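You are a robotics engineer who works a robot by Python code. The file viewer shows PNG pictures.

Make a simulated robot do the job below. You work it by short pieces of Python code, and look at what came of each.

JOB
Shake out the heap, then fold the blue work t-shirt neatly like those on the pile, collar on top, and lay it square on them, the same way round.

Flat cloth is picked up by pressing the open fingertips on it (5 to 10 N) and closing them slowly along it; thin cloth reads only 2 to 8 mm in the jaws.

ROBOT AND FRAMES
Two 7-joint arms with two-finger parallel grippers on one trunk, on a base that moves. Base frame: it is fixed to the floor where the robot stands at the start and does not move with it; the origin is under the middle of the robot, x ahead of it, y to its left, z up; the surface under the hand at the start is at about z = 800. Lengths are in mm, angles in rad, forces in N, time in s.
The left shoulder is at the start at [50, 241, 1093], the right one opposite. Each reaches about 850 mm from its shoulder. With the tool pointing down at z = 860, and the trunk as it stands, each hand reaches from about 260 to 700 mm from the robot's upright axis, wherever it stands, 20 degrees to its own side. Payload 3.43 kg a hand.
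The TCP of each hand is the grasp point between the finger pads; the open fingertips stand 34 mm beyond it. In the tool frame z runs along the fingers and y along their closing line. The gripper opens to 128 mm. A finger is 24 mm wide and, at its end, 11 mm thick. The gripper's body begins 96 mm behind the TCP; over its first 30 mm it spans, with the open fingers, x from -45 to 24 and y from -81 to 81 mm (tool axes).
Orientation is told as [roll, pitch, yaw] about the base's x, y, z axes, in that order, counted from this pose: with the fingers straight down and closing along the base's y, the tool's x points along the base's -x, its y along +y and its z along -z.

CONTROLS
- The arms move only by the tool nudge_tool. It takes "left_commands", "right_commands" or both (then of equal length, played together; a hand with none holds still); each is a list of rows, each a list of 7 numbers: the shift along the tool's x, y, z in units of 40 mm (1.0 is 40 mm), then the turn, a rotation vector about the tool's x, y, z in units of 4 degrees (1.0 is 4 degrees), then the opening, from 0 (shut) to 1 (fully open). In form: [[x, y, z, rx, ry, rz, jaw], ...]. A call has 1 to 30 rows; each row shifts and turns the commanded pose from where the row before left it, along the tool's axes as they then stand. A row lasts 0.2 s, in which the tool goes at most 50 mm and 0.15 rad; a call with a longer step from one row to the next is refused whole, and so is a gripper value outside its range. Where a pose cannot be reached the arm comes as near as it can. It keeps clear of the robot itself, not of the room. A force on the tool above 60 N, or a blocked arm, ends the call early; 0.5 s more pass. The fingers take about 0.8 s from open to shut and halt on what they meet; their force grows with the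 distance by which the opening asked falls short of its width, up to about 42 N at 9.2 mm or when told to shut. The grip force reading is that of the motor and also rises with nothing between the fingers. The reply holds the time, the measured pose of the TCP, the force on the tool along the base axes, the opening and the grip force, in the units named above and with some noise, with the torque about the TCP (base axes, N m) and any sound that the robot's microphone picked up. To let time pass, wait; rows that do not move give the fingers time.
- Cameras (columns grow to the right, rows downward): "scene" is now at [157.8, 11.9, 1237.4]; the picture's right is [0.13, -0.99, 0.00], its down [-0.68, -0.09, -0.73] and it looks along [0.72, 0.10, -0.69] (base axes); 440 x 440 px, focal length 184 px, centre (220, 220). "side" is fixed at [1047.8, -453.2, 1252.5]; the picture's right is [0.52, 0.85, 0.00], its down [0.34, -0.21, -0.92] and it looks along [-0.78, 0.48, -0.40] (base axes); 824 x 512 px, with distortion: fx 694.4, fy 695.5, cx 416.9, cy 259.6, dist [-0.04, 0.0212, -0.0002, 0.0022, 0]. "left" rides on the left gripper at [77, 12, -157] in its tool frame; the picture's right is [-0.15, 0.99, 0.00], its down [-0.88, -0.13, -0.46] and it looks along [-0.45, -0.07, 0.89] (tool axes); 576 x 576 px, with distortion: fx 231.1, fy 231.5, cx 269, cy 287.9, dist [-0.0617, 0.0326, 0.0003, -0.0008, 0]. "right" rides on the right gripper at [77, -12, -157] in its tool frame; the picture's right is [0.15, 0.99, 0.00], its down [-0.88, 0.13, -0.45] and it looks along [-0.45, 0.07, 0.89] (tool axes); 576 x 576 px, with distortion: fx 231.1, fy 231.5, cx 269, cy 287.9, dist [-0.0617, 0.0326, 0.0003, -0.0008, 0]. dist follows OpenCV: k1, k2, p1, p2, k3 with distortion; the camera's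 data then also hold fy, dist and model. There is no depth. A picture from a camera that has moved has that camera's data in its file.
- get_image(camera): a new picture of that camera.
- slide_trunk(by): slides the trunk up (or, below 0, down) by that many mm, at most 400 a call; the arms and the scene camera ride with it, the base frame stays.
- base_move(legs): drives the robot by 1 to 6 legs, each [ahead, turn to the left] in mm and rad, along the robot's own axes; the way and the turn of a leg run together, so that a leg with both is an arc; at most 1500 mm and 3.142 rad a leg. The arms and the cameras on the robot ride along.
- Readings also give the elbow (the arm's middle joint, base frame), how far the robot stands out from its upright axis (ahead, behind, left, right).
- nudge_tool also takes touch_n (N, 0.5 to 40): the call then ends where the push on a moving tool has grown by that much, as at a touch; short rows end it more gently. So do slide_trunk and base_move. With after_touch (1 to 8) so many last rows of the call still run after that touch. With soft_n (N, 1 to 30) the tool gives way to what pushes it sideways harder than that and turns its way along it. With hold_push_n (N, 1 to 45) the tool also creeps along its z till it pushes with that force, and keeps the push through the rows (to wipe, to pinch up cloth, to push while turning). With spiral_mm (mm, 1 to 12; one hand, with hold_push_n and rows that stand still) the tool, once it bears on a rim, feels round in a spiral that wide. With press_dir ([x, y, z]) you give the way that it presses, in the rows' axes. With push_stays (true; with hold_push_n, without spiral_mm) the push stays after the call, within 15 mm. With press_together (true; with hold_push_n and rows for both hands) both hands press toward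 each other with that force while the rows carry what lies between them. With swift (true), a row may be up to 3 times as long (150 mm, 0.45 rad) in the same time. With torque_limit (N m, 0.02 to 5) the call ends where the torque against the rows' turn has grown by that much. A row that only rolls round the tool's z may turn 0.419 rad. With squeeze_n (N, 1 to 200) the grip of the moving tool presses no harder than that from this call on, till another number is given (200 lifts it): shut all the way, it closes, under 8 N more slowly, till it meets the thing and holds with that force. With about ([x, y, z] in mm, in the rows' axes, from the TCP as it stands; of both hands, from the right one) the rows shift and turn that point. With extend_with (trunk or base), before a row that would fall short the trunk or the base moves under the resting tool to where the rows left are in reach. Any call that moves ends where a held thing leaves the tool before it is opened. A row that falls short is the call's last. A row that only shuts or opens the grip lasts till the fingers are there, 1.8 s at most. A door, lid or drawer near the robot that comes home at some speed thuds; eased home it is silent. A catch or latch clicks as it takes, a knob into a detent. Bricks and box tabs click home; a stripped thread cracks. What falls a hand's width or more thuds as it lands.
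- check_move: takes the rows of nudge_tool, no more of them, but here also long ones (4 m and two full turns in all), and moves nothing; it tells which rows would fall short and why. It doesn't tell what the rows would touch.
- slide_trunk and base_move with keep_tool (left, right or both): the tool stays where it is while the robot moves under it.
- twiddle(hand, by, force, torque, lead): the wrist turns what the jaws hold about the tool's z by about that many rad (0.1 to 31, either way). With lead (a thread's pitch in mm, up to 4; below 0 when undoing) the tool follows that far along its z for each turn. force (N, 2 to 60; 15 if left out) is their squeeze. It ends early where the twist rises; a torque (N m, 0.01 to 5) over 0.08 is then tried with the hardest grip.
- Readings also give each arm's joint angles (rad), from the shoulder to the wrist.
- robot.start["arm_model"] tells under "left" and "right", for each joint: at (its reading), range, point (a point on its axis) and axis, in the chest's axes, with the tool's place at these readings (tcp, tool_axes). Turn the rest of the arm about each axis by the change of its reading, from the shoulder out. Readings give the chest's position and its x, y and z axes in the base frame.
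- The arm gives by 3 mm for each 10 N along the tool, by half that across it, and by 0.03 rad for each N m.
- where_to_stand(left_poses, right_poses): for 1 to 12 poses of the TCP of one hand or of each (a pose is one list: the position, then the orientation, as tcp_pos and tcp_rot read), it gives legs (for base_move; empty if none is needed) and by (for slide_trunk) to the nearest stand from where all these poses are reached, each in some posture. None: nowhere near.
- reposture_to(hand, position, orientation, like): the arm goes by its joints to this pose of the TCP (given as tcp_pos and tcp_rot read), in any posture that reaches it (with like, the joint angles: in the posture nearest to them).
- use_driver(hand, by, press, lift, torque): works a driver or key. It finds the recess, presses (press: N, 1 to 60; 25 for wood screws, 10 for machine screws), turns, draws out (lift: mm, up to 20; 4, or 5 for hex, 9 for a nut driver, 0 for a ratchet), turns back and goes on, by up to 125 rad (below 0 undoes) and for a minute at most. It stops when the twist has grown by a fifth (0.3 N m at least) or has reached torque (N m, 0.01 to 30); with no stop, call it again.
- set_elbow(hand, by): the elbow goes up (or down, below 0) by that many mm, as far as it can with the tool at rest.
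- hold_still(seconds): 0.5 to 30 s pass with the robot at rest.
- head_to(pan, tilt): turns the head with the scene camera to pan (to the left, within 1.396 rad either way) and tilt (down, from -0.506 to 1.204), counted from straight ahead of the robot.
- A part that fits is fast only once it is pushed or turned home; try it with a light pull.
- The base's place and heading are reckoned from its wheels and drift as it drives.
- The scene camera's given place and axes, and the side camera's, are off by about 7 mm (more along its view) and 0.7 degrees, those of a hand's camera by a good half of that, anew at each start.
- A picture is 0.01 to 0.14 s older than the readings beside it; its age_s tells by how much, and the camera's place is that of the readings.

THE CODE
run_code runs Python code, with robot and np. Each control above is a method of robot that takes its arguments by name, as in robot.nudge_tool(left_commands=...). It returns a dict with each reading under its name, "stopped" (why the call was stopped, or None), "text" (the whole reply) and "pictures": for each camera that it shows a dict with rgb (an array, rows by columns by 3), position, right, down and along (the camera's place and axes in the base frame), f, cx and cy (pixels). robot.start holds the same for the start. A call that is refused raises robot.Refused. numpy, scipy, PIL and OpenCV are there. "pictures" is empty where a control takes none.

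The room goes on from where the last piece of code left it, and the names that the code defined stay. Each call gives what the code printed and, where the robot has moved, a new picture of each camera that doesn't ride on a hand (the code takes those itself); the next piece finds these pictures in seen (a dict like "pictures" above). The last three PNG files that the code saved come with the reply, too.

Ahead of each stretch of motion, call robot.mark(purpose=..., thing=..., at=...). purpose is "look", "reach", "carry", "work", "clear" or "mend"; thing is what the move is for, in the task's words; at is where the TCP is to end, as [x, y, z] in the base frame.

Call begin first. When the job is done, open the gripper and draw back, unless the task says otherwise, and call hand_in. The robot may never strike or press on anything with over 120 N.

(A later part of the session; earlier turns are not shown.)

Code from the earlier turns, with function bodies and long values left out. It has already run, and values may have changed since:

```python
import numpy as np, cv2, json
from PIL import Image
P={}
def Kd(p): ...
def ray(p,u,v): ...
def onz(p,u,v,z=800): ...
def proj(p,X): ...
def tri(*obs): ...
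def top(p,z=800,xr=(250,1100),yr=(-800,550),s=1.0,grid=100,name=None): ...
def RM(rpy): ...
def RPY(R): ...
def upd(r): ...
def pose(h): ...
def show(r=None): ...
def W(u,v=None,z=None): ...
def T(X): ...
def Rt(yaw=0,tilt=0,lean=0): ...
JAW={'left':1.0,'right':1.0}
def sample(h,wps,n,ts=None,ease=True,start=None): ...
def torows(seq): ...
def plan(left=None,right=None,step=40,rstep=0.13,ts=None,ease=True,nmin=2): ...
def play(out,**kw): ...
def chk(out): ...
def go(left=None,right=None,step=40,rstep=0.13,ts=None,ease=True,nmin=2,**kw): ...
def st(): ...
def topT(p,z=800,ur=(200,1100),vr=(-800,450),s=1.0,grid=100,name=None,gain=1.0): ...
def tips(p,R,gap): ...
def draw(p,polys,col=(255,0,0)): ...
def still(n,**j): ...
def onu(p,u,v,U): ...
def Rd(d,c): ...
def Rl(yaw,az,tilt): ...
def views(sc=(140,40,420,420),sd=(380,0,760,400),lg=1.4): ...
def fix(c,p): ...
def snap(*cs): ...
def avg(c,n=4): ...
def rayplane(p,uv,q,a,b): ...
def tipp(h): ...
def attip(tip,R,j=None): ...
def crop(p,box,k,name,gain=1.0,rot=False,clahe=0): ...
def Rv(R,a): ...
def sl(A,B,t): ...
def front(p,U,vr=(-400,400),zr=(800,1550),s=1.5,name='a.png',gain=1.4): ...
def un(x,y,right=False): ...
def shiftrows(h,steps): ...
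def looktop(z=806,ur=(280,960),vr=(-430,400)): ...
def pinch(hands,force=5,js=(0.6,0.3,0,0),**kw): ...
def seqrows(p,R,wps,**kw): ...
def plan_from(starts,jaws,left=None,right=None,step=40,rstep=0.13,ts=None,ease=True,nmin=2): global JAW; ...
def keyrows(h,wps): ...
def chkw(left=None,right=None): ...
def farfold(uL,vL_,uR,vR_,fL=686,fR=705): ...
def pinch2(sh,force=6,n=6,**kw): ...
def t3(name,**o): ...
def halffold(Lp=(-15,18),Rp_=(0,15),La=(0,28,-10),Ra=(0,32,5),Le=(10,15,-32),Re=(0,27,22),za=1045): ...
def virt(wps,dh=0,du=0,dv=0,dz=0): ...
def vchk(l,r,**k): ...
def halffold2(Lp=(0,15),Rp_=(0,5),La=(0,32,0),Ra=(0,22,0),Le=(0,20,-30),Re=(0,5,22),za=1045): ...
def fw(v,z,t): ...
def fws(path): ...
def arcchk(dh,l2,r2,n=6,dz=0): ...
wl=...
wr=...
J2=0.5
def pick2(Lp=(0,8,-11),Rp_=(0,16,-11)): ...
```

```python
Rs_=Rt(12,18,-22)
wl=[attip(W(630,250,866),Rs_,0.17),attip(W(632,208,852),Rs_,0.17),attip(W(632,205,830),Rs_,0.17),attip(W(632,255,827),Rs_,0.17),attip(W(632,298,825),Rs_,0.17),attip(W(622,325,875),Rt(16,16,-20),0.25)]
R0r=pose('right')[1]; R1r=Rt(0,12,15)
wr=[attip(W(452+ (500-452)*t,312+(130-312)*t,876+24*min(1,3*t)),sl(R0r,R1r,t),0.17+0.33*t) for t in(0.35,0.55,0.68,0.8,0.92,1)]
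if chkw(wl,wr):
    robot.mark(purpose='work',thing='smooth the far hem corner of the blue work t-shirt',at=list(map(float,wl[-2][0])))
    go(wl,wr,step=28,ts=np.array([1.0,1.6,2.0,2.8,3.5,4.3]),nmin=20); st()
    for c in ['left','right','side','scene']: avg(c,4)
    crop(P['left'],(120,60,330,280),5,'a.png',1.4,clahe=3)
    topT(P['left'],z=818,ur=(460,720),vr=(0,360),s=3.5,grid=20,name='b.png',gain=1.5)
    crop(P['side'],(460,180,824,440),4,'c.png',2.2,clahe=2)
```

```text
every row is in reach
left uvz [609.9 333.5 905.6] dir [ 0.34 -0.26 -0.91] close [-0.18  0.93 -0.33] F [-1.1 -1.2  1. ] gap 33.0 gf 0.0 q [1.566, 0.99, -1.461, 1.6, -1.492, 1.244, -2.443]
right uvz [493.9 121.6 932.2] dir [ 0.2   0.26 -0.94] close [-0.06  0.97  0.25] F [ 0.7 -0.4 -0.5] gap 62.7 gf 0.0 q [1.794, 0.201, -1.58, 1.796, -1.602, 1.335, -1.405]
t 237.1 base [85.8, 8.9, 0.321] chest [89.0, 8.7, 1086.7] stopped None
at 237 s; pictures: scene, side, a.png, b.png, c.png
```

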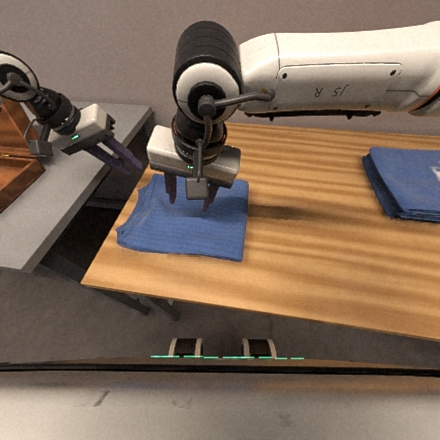

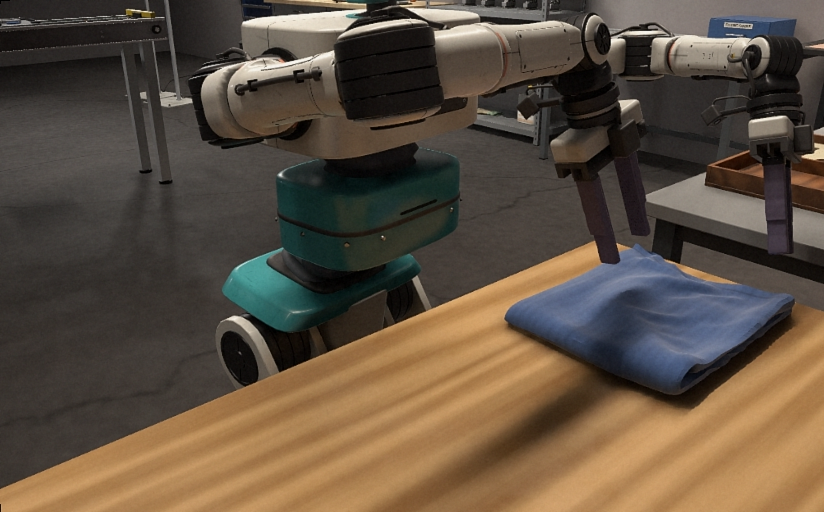

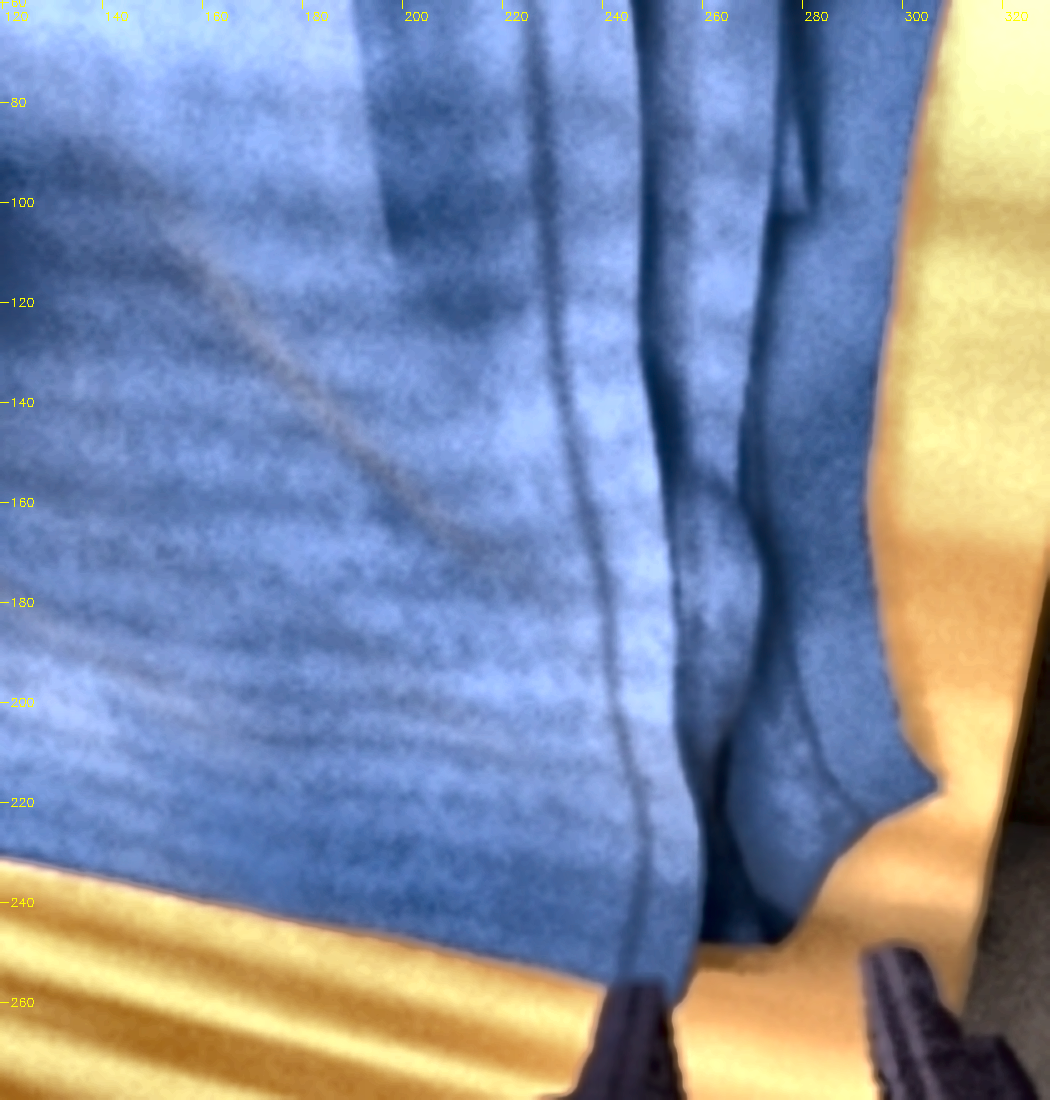

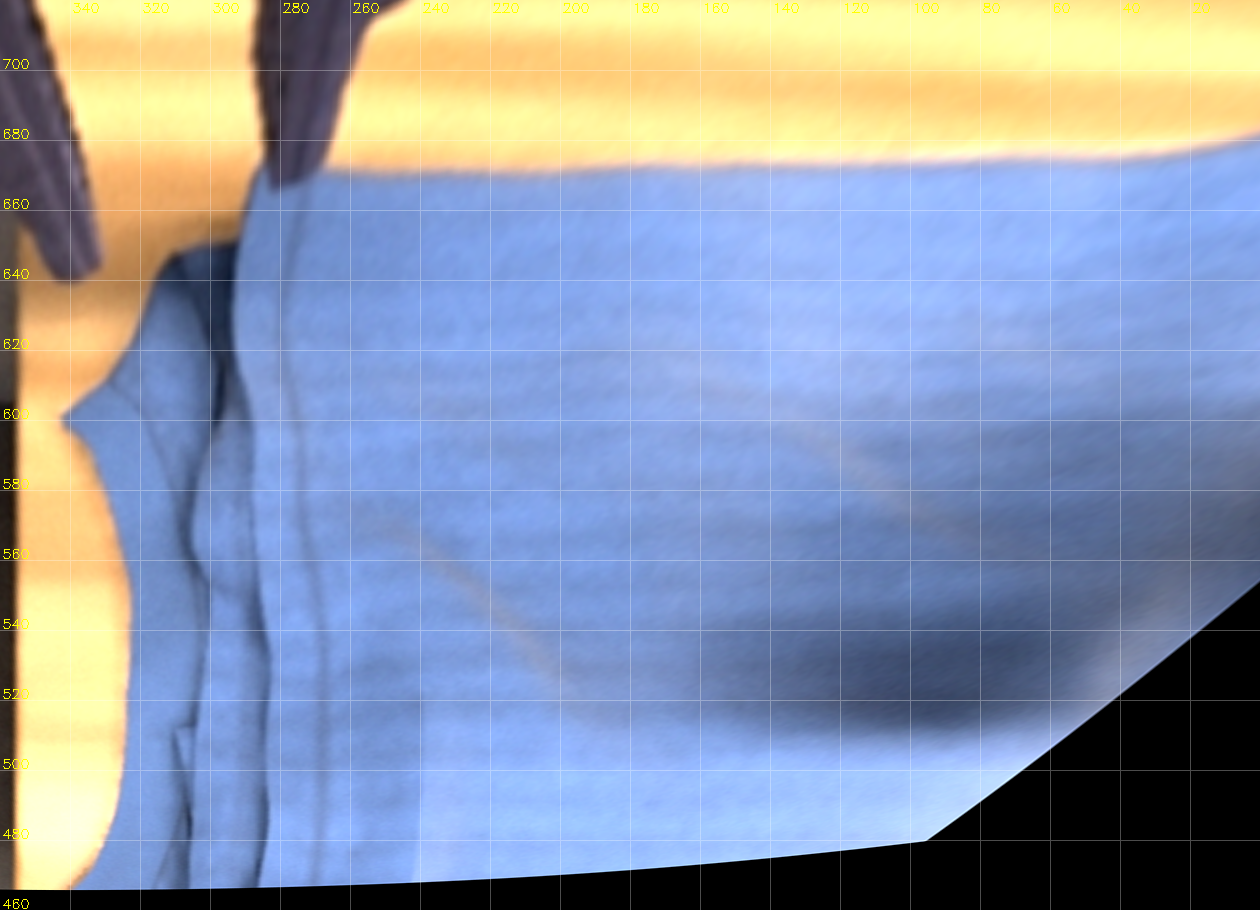

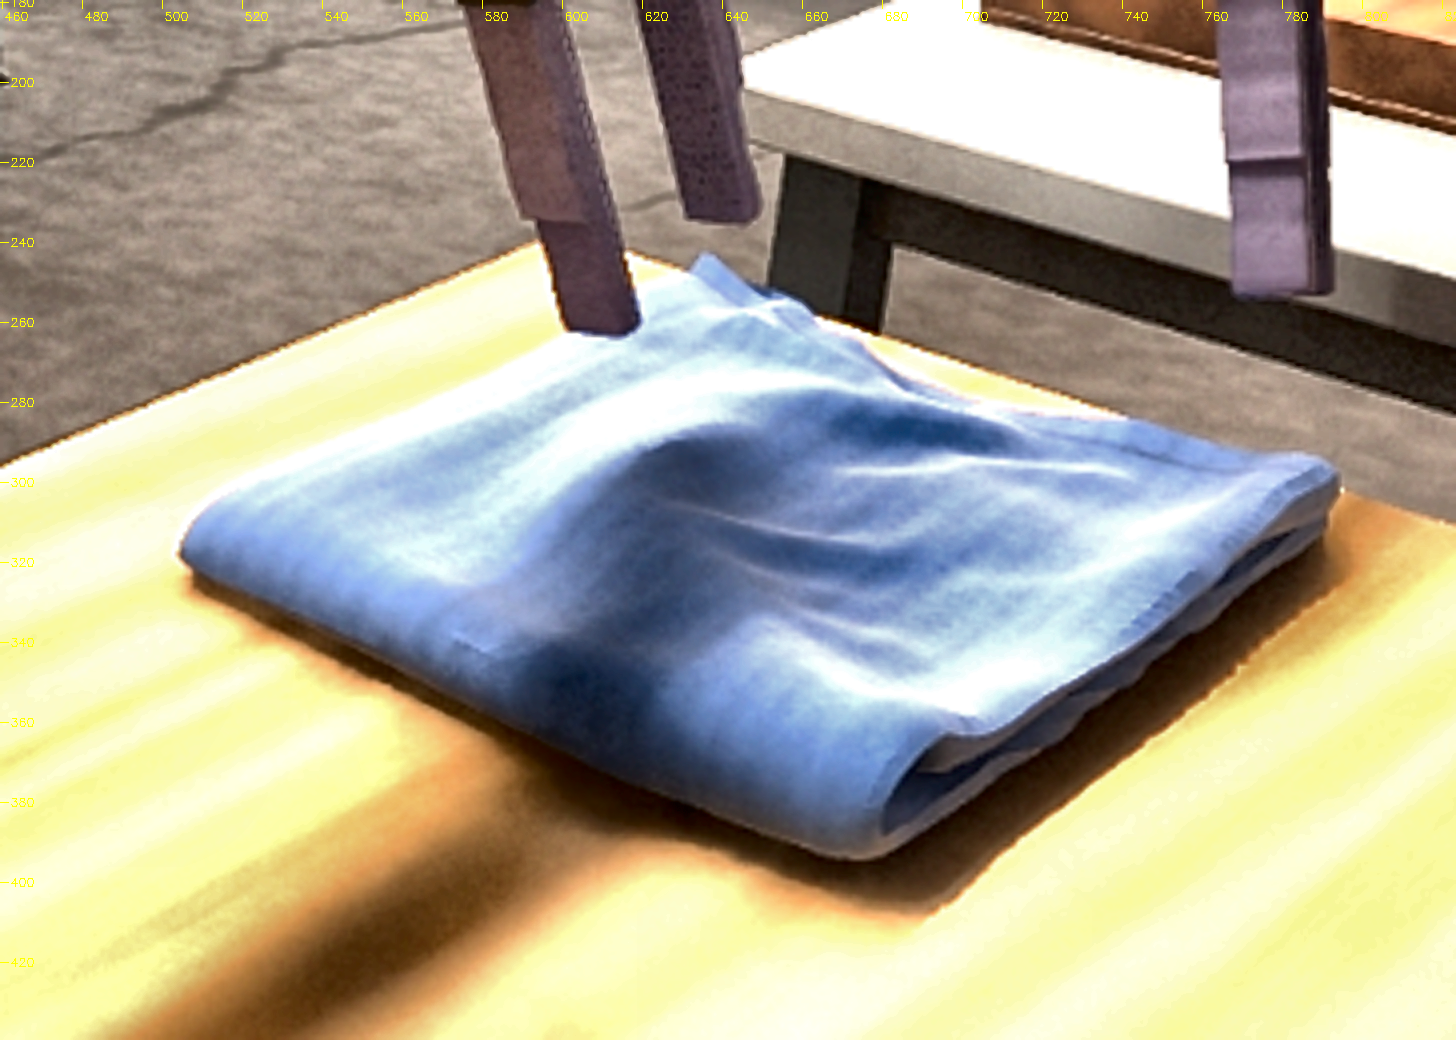

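```python
DH=0.45
A2=Rt(0,8,-11);B2=Rt(0,16,-11)
wl=[attip(W(434,308,882),A2,J2)]
wr=virt([attip(W(634,272,888),B2,J2)],dh=DH)
ok=chkw(wl,wr)
ok2=chkw(wl+virt(wl,dh=DH/2)+virt(wl,dh=DH),wr*3)
if ok and ok2:
    robot.mark(purpose='reach',thing='open end of the folded blue work t-shirt',at=list(map(float,attip(W(432,290,803),A2)[0])))
    go(wl,wr,step=40,rstep=0.13)
    r=upd(robot.base_move(legs=[[0,DH]],keep_tool='left')); st()
    for c in ['left','right','side','scene']: avg(c,4)
    gl=attip(W(432,292,808),A2,J2); gr=attip(W(636,285,808),B2,J2)
    topT(draw(P['left'],tips(gl[0],gl[1],64)),z=806,ur=(360,600),vr=(160,400),s=4,grid=20,name='a.png',gain=1.5)
    topT(draw(P['right'],tips(gr[0],gr[1],64)),z=806,ur=(460,720),vr=(160,400),s=4,grid=20,name='b.png',gain=1.5)
    topT(P['scene'],z=806,ur=(300,800),vr=(-100,450),s=2,grid=50,name='c.png',gain=1.4)
```

```text
every row is in reach
every row is in reach
left uvz [424.5 319.6 914.4] dir [ 0.14 -0.19 -0.97] close [ 0.01  0.98 -0.19] F [-2.6 -0.4  0.5] gap 63.0 gf 0.1 q [1.623, 0.585, -1.459, 1.723, -1.415, 1.484, -2.601]
right uvz [620.6 285.6 918.9] dir [ 0.27 -0.18 -0.94] close [ 0.03  0.98 -0.18] F [-0.2  1.3 -1.3] gap 62.7 gf 0.1 q [1.759, -0.101, -1.794, 0.716, -1.571, 1.695, -1.752]
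t 243.8 base [84.7, 8.0, 0.785] chest [89.0, 8.7, 1086.6] stopped None
at 244 s; pictures: scene, side, a.png, b.png, c.png
```

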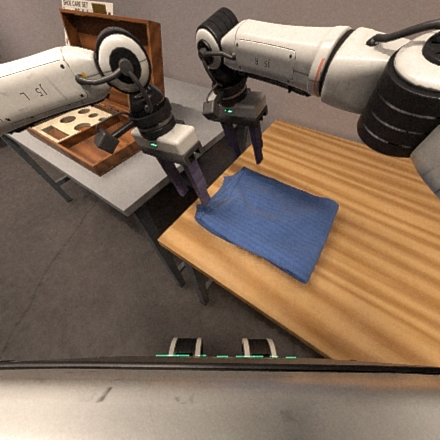

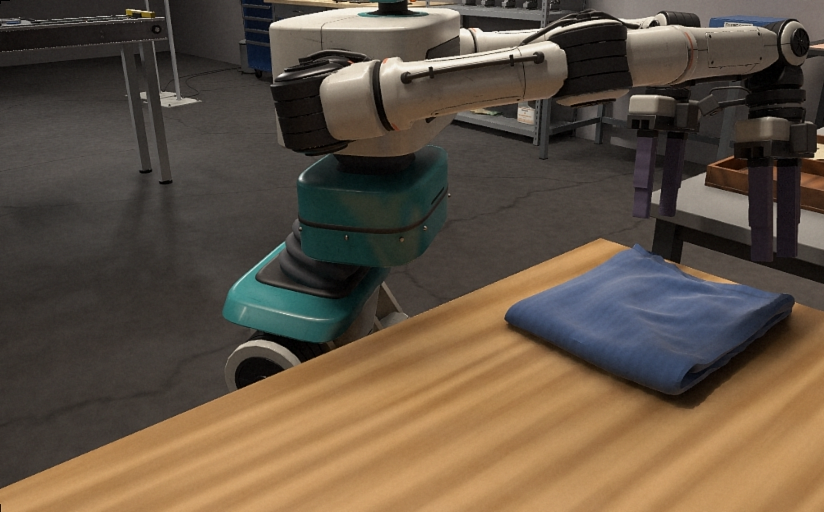

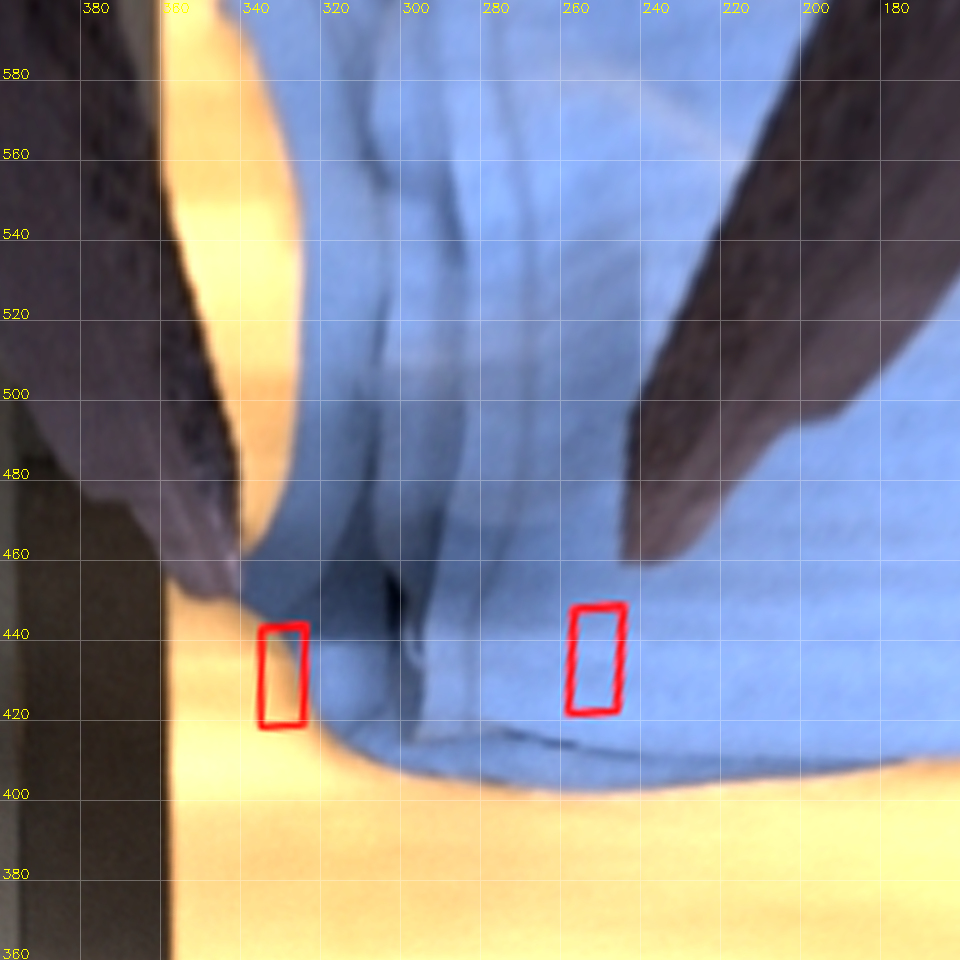

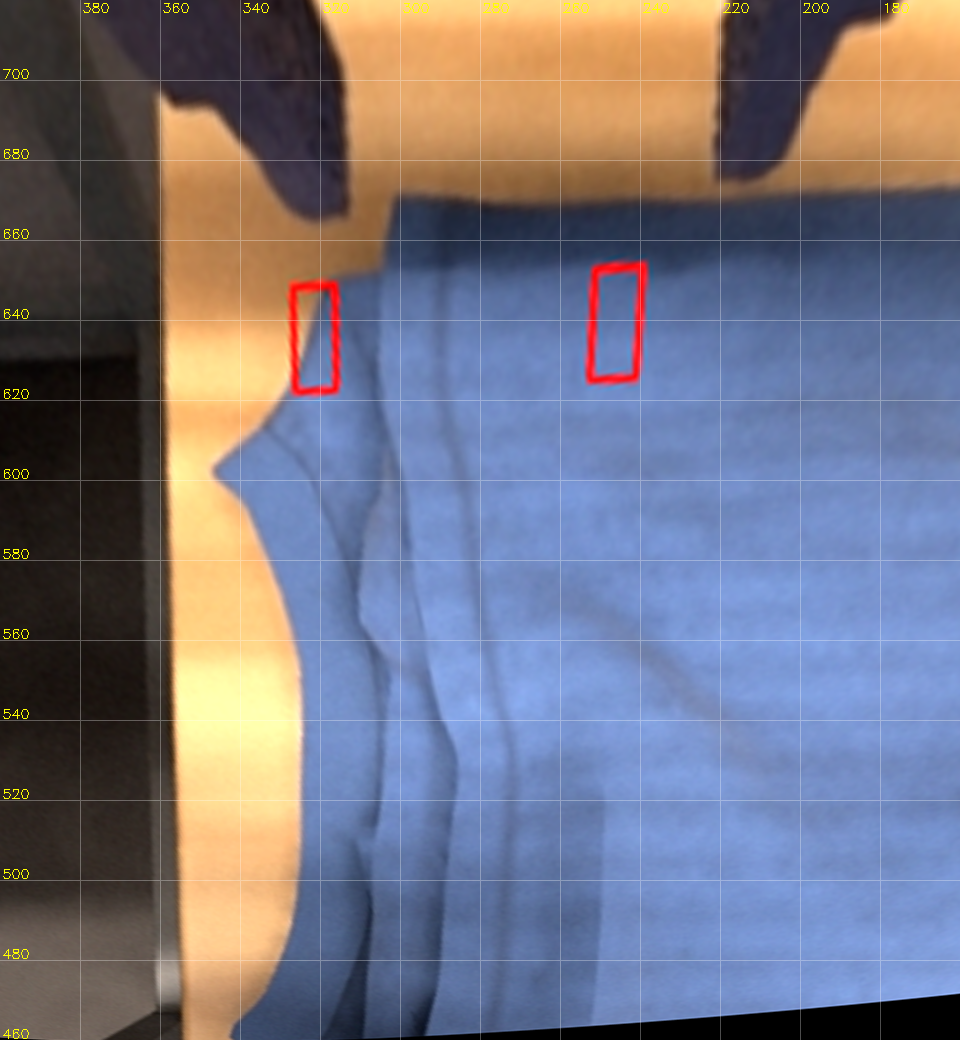

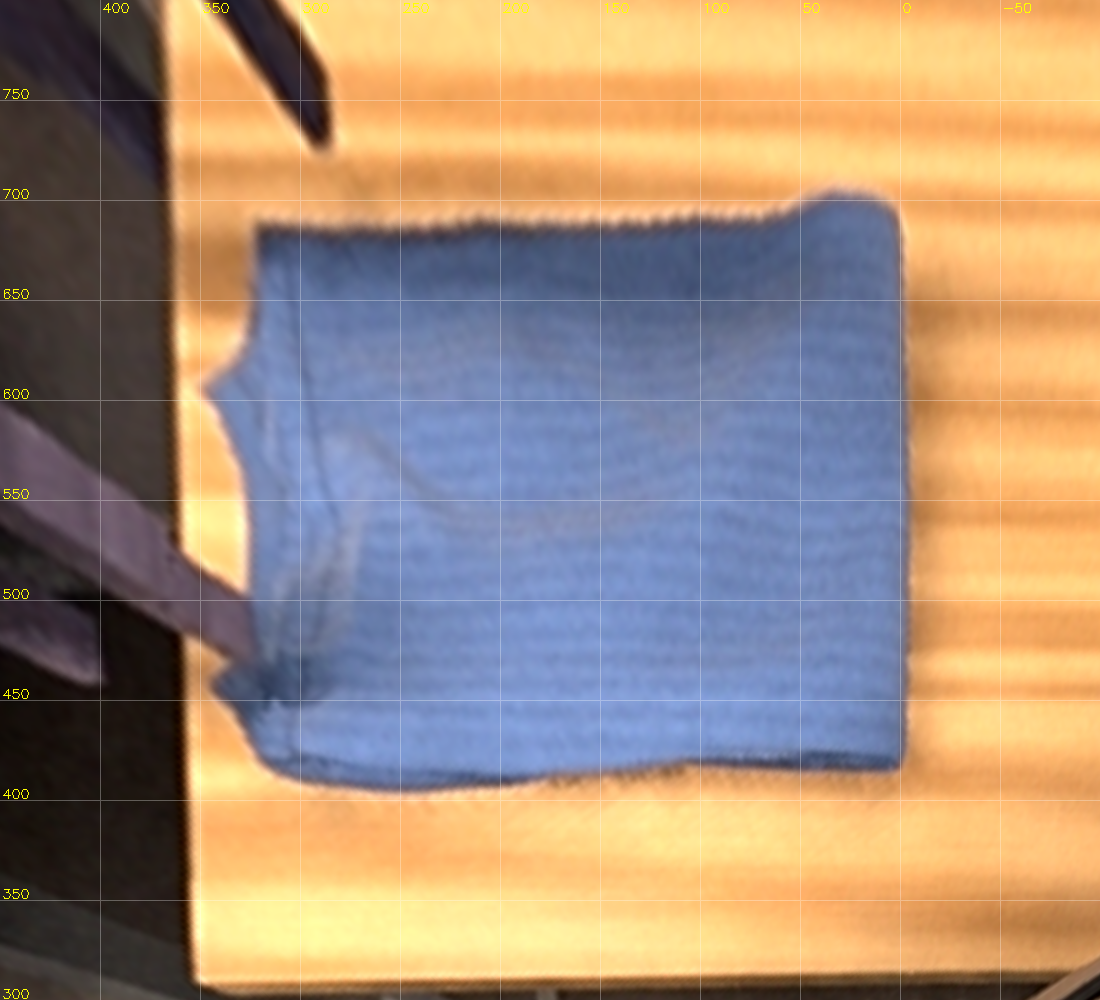

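```python
A2=Rt(0,7,-10);B2=Rt(0,15,-10)
wl=[attip(W(428,305,850),A2,J2),attip(W(428,304,815),A2,J2)]
wr=[attip(W(635,300,852),B2,J2),attip(W(636,301,816),B2,J2)]
if chkw(wl+[attip(W(428,304,808),A2,J2)],wr+[attip(W(636,301,809),B2,J2)]):
    go(wl,wr,step=20,nmin=7)
    play({h:[[0,0,0,0,0,0,J2]]*5 for h in('left','right')},hold_push_n=7); st()
    print(T(tipp('left')),T(tipp('right')))
    snap()
    crop(P['side'],(580,180,824,360),5,'b.png',2.2,clahe=2)
    crop(P['left'],(180,150,400,330),4,'a.png',1.4,clahe=2);crop(P['right'],(180,150,400,330),4,'c.png',1.4,clahe=2)
```

```text
every row is in reach
left uvz [423.9 308.1 842.6] dir [ 0.12 -0.17 -0.98] close [ 0.02  0.98 -0.17] F [-1.7 -1.3  2.4] gap 63.0 gf 0.1 q [1.508, 0.557, -1.534, 1.74, -1.539, 1.388, -2.58]
right uvz [629.2 304.2 842.5] dir [ 0.25 -0.17 -0.95] close [ 0.04  0.99 -0.17] F [-3.  -2.   5.9] gap 64.7 gf 0.1 q [1.597, -0.227, -1.834, 0.45, -1.613, 1.571, -1.841]
t 247.5 base [84.7, 8.0, 0.785] chest [88.4, 8.1, 1086.6] stopped None
[427.93290235 302.23449965 809.3600696 ] [637.82242399 298.41518319 810.1332081 ]
at 248 s; pictures: scene, side, b.png, a.png, c.png
```

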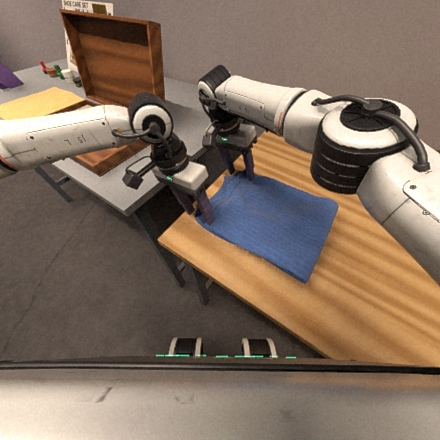

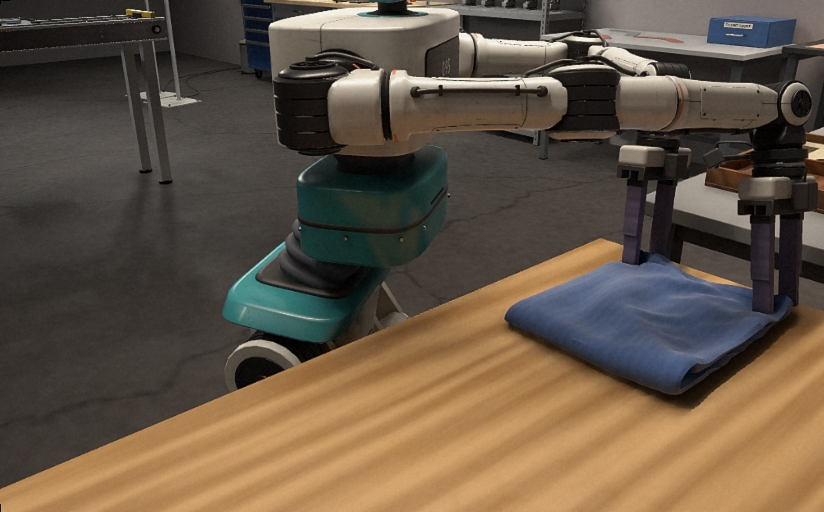

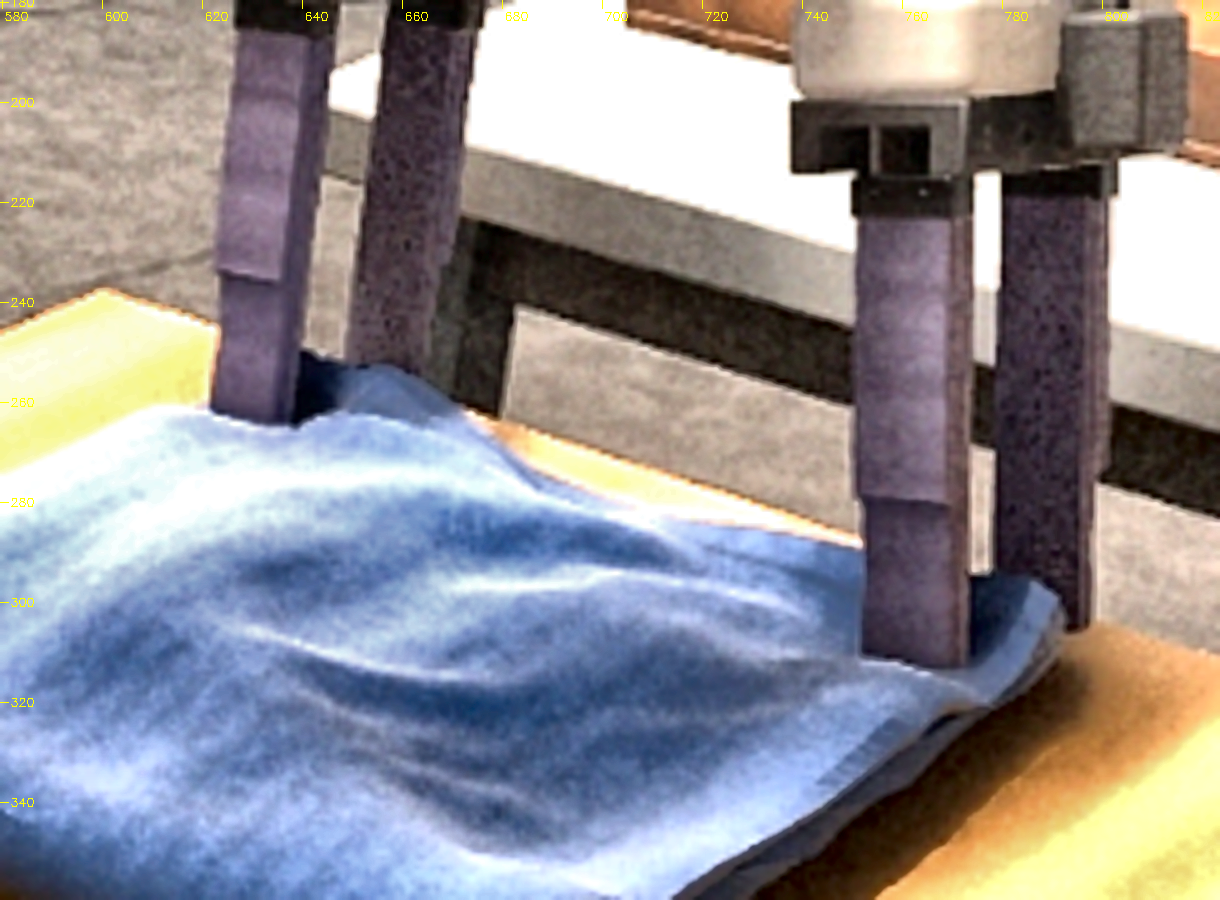

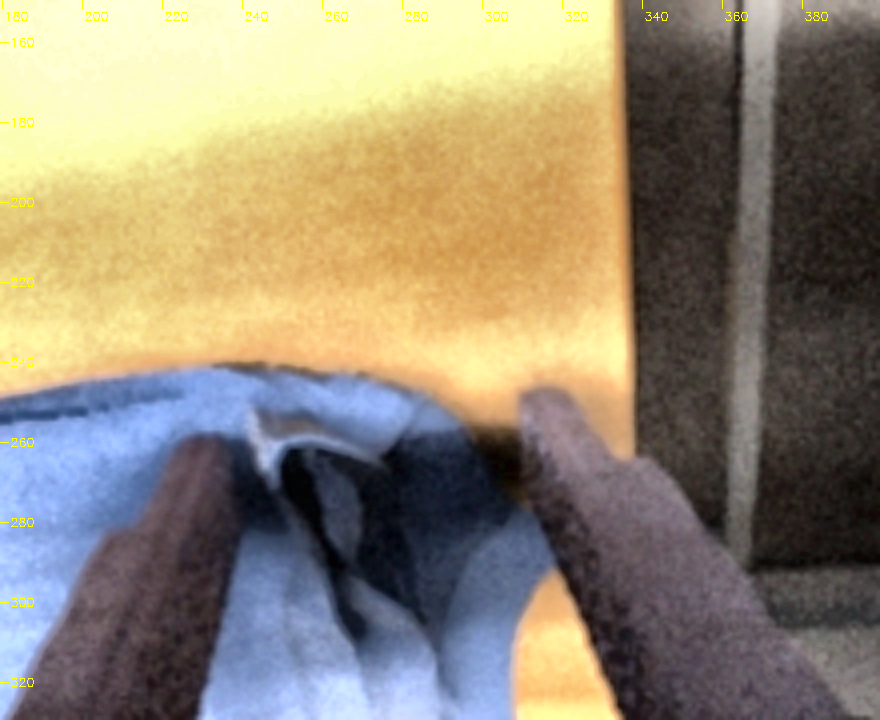

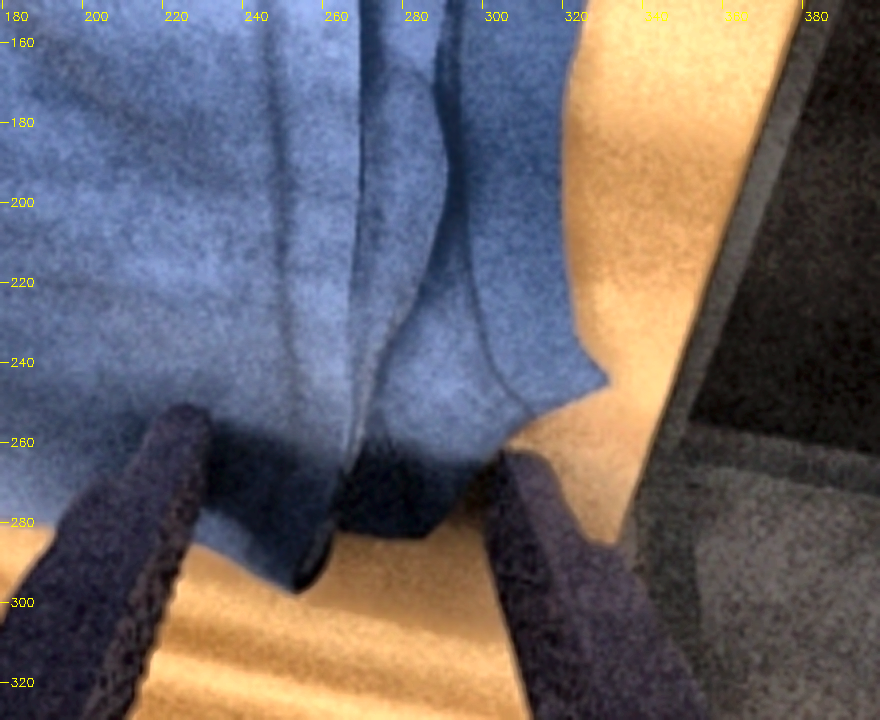

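```python
rows={}
for h in('left','right'):
    p,R=pose(h); n=8; dv=list(map(float,R.T@W(0,-25,0)/40/n)); j=JAW[h]
    rows[h]=[[0,0,0,0,0,0,j]]*3+[dv+[0,0,0,j*(1-(i+1)/n)] for i in range(n)]+[[0,0,0,0,0,0,0]]*2
play(rows,hold_push_n=7); st()
print(T(tipp('left')),T(tipp('right')))
for c in ['left','right','side']: avg(c,3)
crop(P['side'],(580,180,824,360),5,'b.png',2.2,clahe=2)
crop(P['left'],(180,150,400,330),4,'a.png',1.4,clahe=2);crop(P['right'],(180,150,400,330),4,'c.png',1.4,clahe=2)
```

```text
left uvz [425.5 283.7 841.5] dir [ 0.13 -0.17 -0.98] close [ 0.02  0.98 -0.17] F [-0.9  1.9  6.3] gap 6.9 gf 24.3 q [1.504, 0.518, -1.538, 1.775, -1.566, 1.374, -2.506]
right uvz [629.7 280.8 843.6] dir [ 0.26 -0.17 -0.95] close [ 0.05  0.99 -0.16] F [0.4 3.1 7.6] gap 8.6 gf 42.0 q [1.637, -0.068, -1.833, 0.742, -1.614, 1.569, -1.709]
t 250.5 base [84.7, 8.0, 0.785] chest [88.2, 8.3, 1086.6] stopped None
[430.00631549 277.7708432  808.3149815 ] [638.42753201 274.98883086 811.25667281]
at 250 s; pictures: scene, side, b.png, a.png, c.png
```

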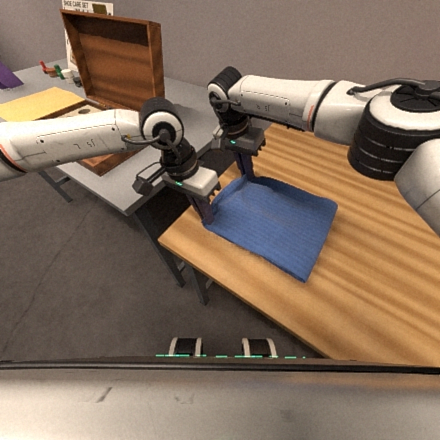

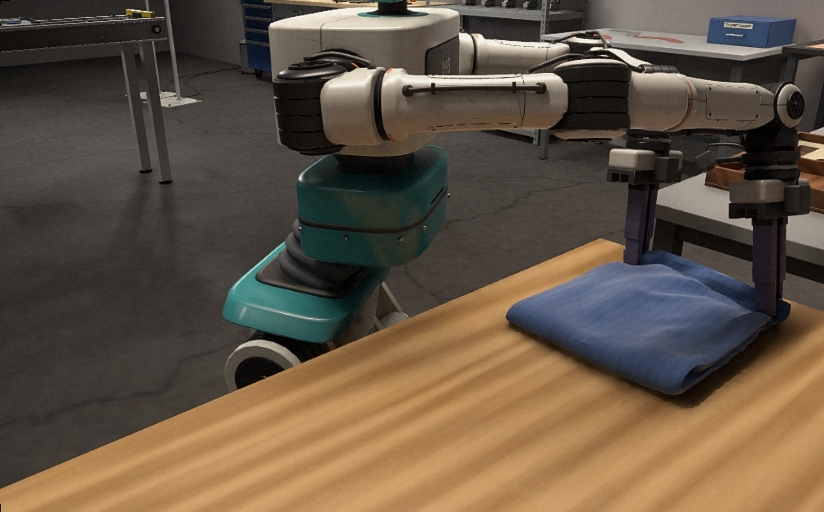

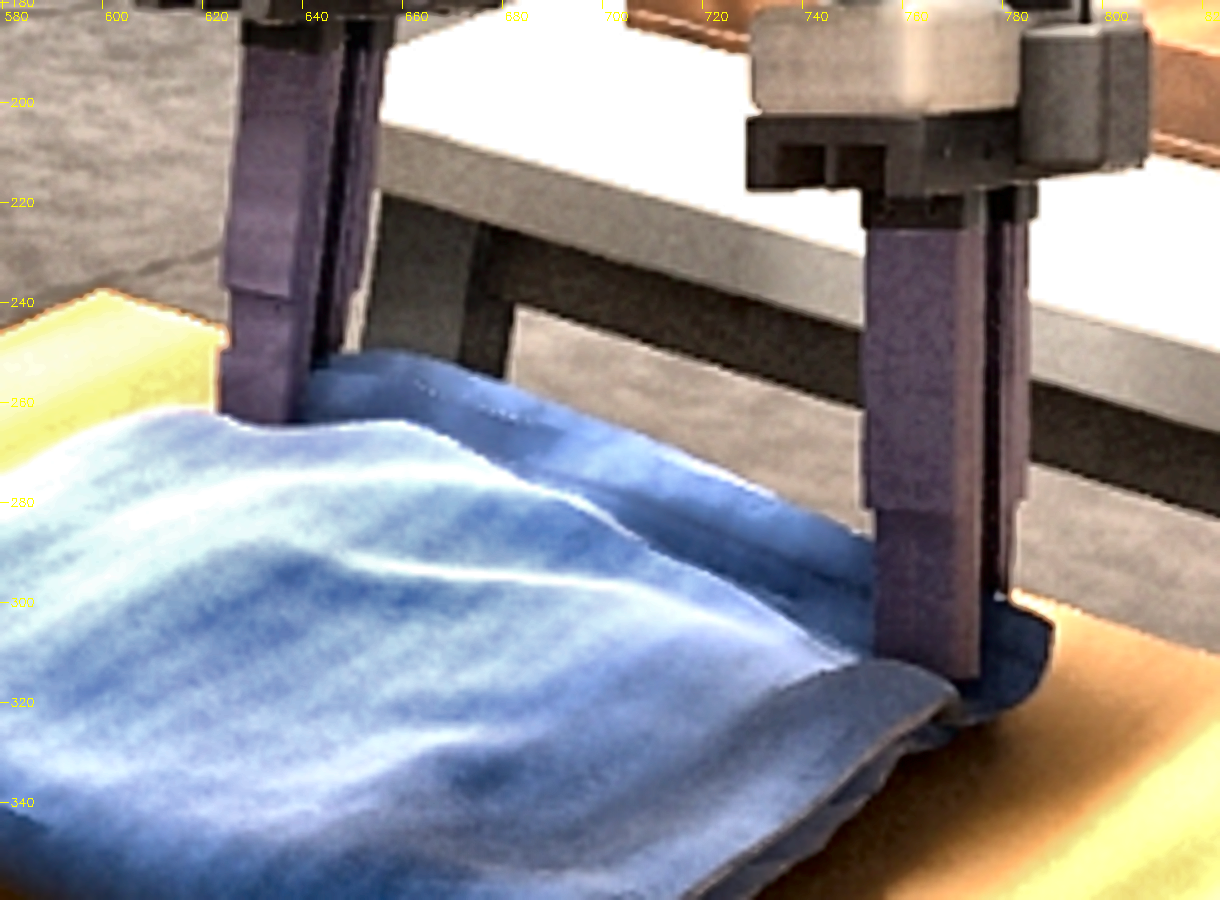

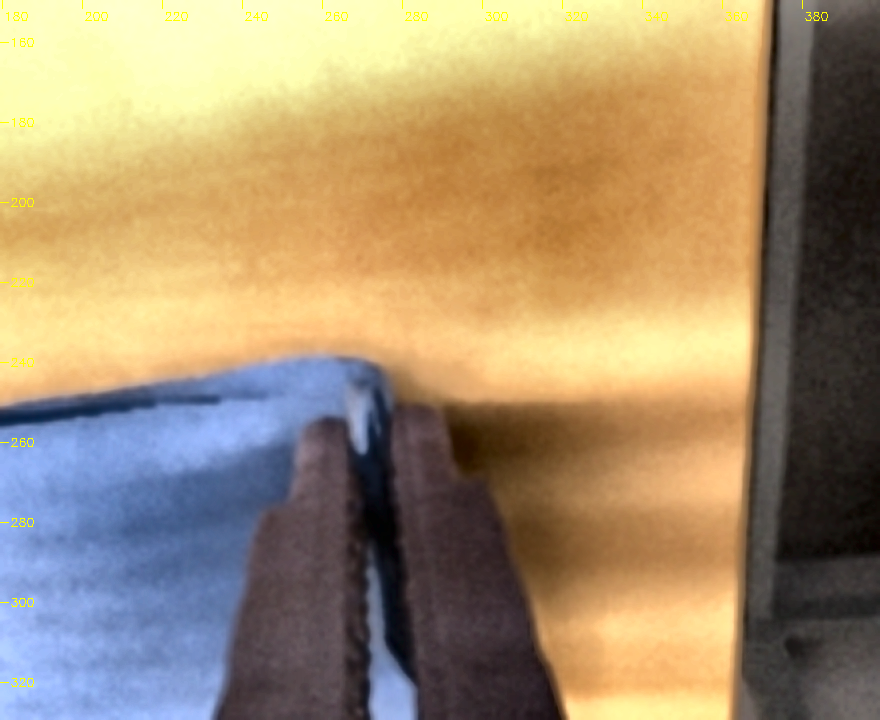

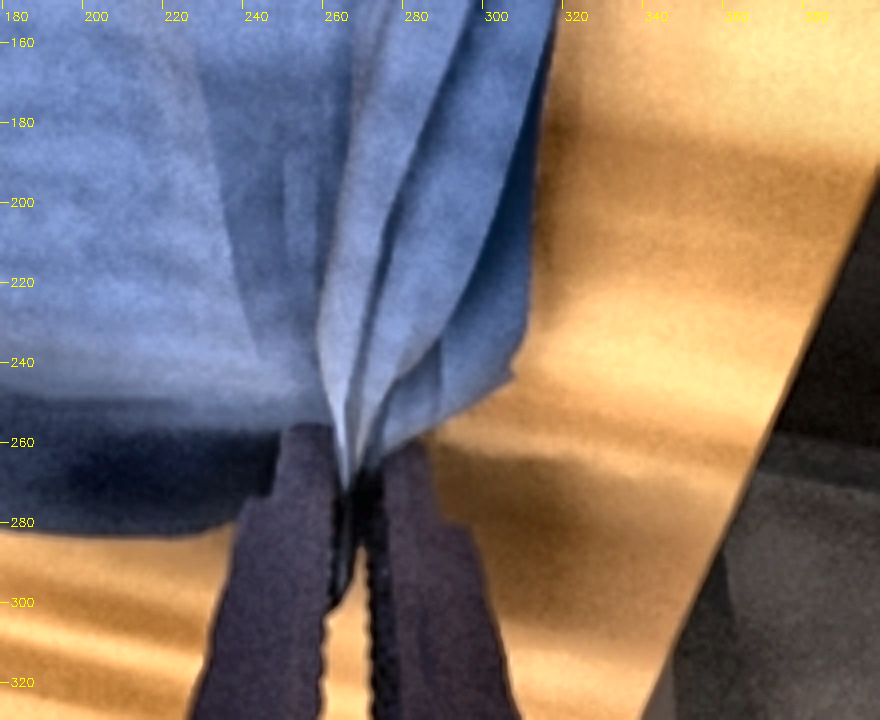

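```python
tL0=T(tipp('left')); tR0=T(tipp('right'))
wl=[attip(W(430,272,835),A2,0),attip(W(430,235,915),Rt(0,12,-5),0)]
wr=[attip(W(639,269,837),B2,0),attip(W(640,232,915),Rt(0,20,-4),0)]
for tl,tr in((22,30),(28,35),(34,40)):
    hl=[attip(W(440,200,1170),Rt(0,tl,0),0)]; hr=[attip(W(650,197,1170),Rt(0,tr,0),0)]
    chkw(wl+virt(hl,dz=130),wr+virt(hr,dz=130))
robot.mark(purpose='carry',thing='folded blue work t-shirt',at=list(map(float,attip(W(640,-680,865),A2)[0])))
go(wl,wr,step=25,nmin=7); st()
for c in ['left','right','side','scene']: avg(c,3)
crop(P['side'],(500,130,824,420),4,'b.png',2.2,clahe=2)
crop(P['scene'],(140,100,380,300),5,'a.png',1.5,clahe=2)
Image.fromarray(cv2.resize(np.clip(np.hstack([P['left']['rgb'],P['right']['rgb']])*1.3,0,255).astype(np.uint8),None,fx=1.5,fy=1.5,interpolation=cv2.INTER_CUBIC)).save('c.png')
```

```text
every row is in reach
every row is in reach
every row is in reach
left uvz [423.6 237.7 944.9] dir [ 0.19 -0.09 -0.98] close [ 0.02  1.   -0.09] F [-1.2 -0.1 -1.6] gap 6.9 gf 23.7 q [1.703, 0.412, -1.431, 1.861, -1.487, 1.522, -2.293]
right uvz [629.  233.9 942.8] dir [ 0.33 -0.07 -0.94] close [ 0.02  1.   -0.07] F [-1.   1.2 -2.1] gap 8.2 gf 42.2 q [1.854, 0.223, -1.768, 1.246, -1.606, 1.621, -1.539]
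t 252.3 base [84.7, 8.0, 0.785] chest [89.0, 8.8, 1086.6] stopped None
at 253 s; pictures: scene, side, b.png, a.png, c.png
```

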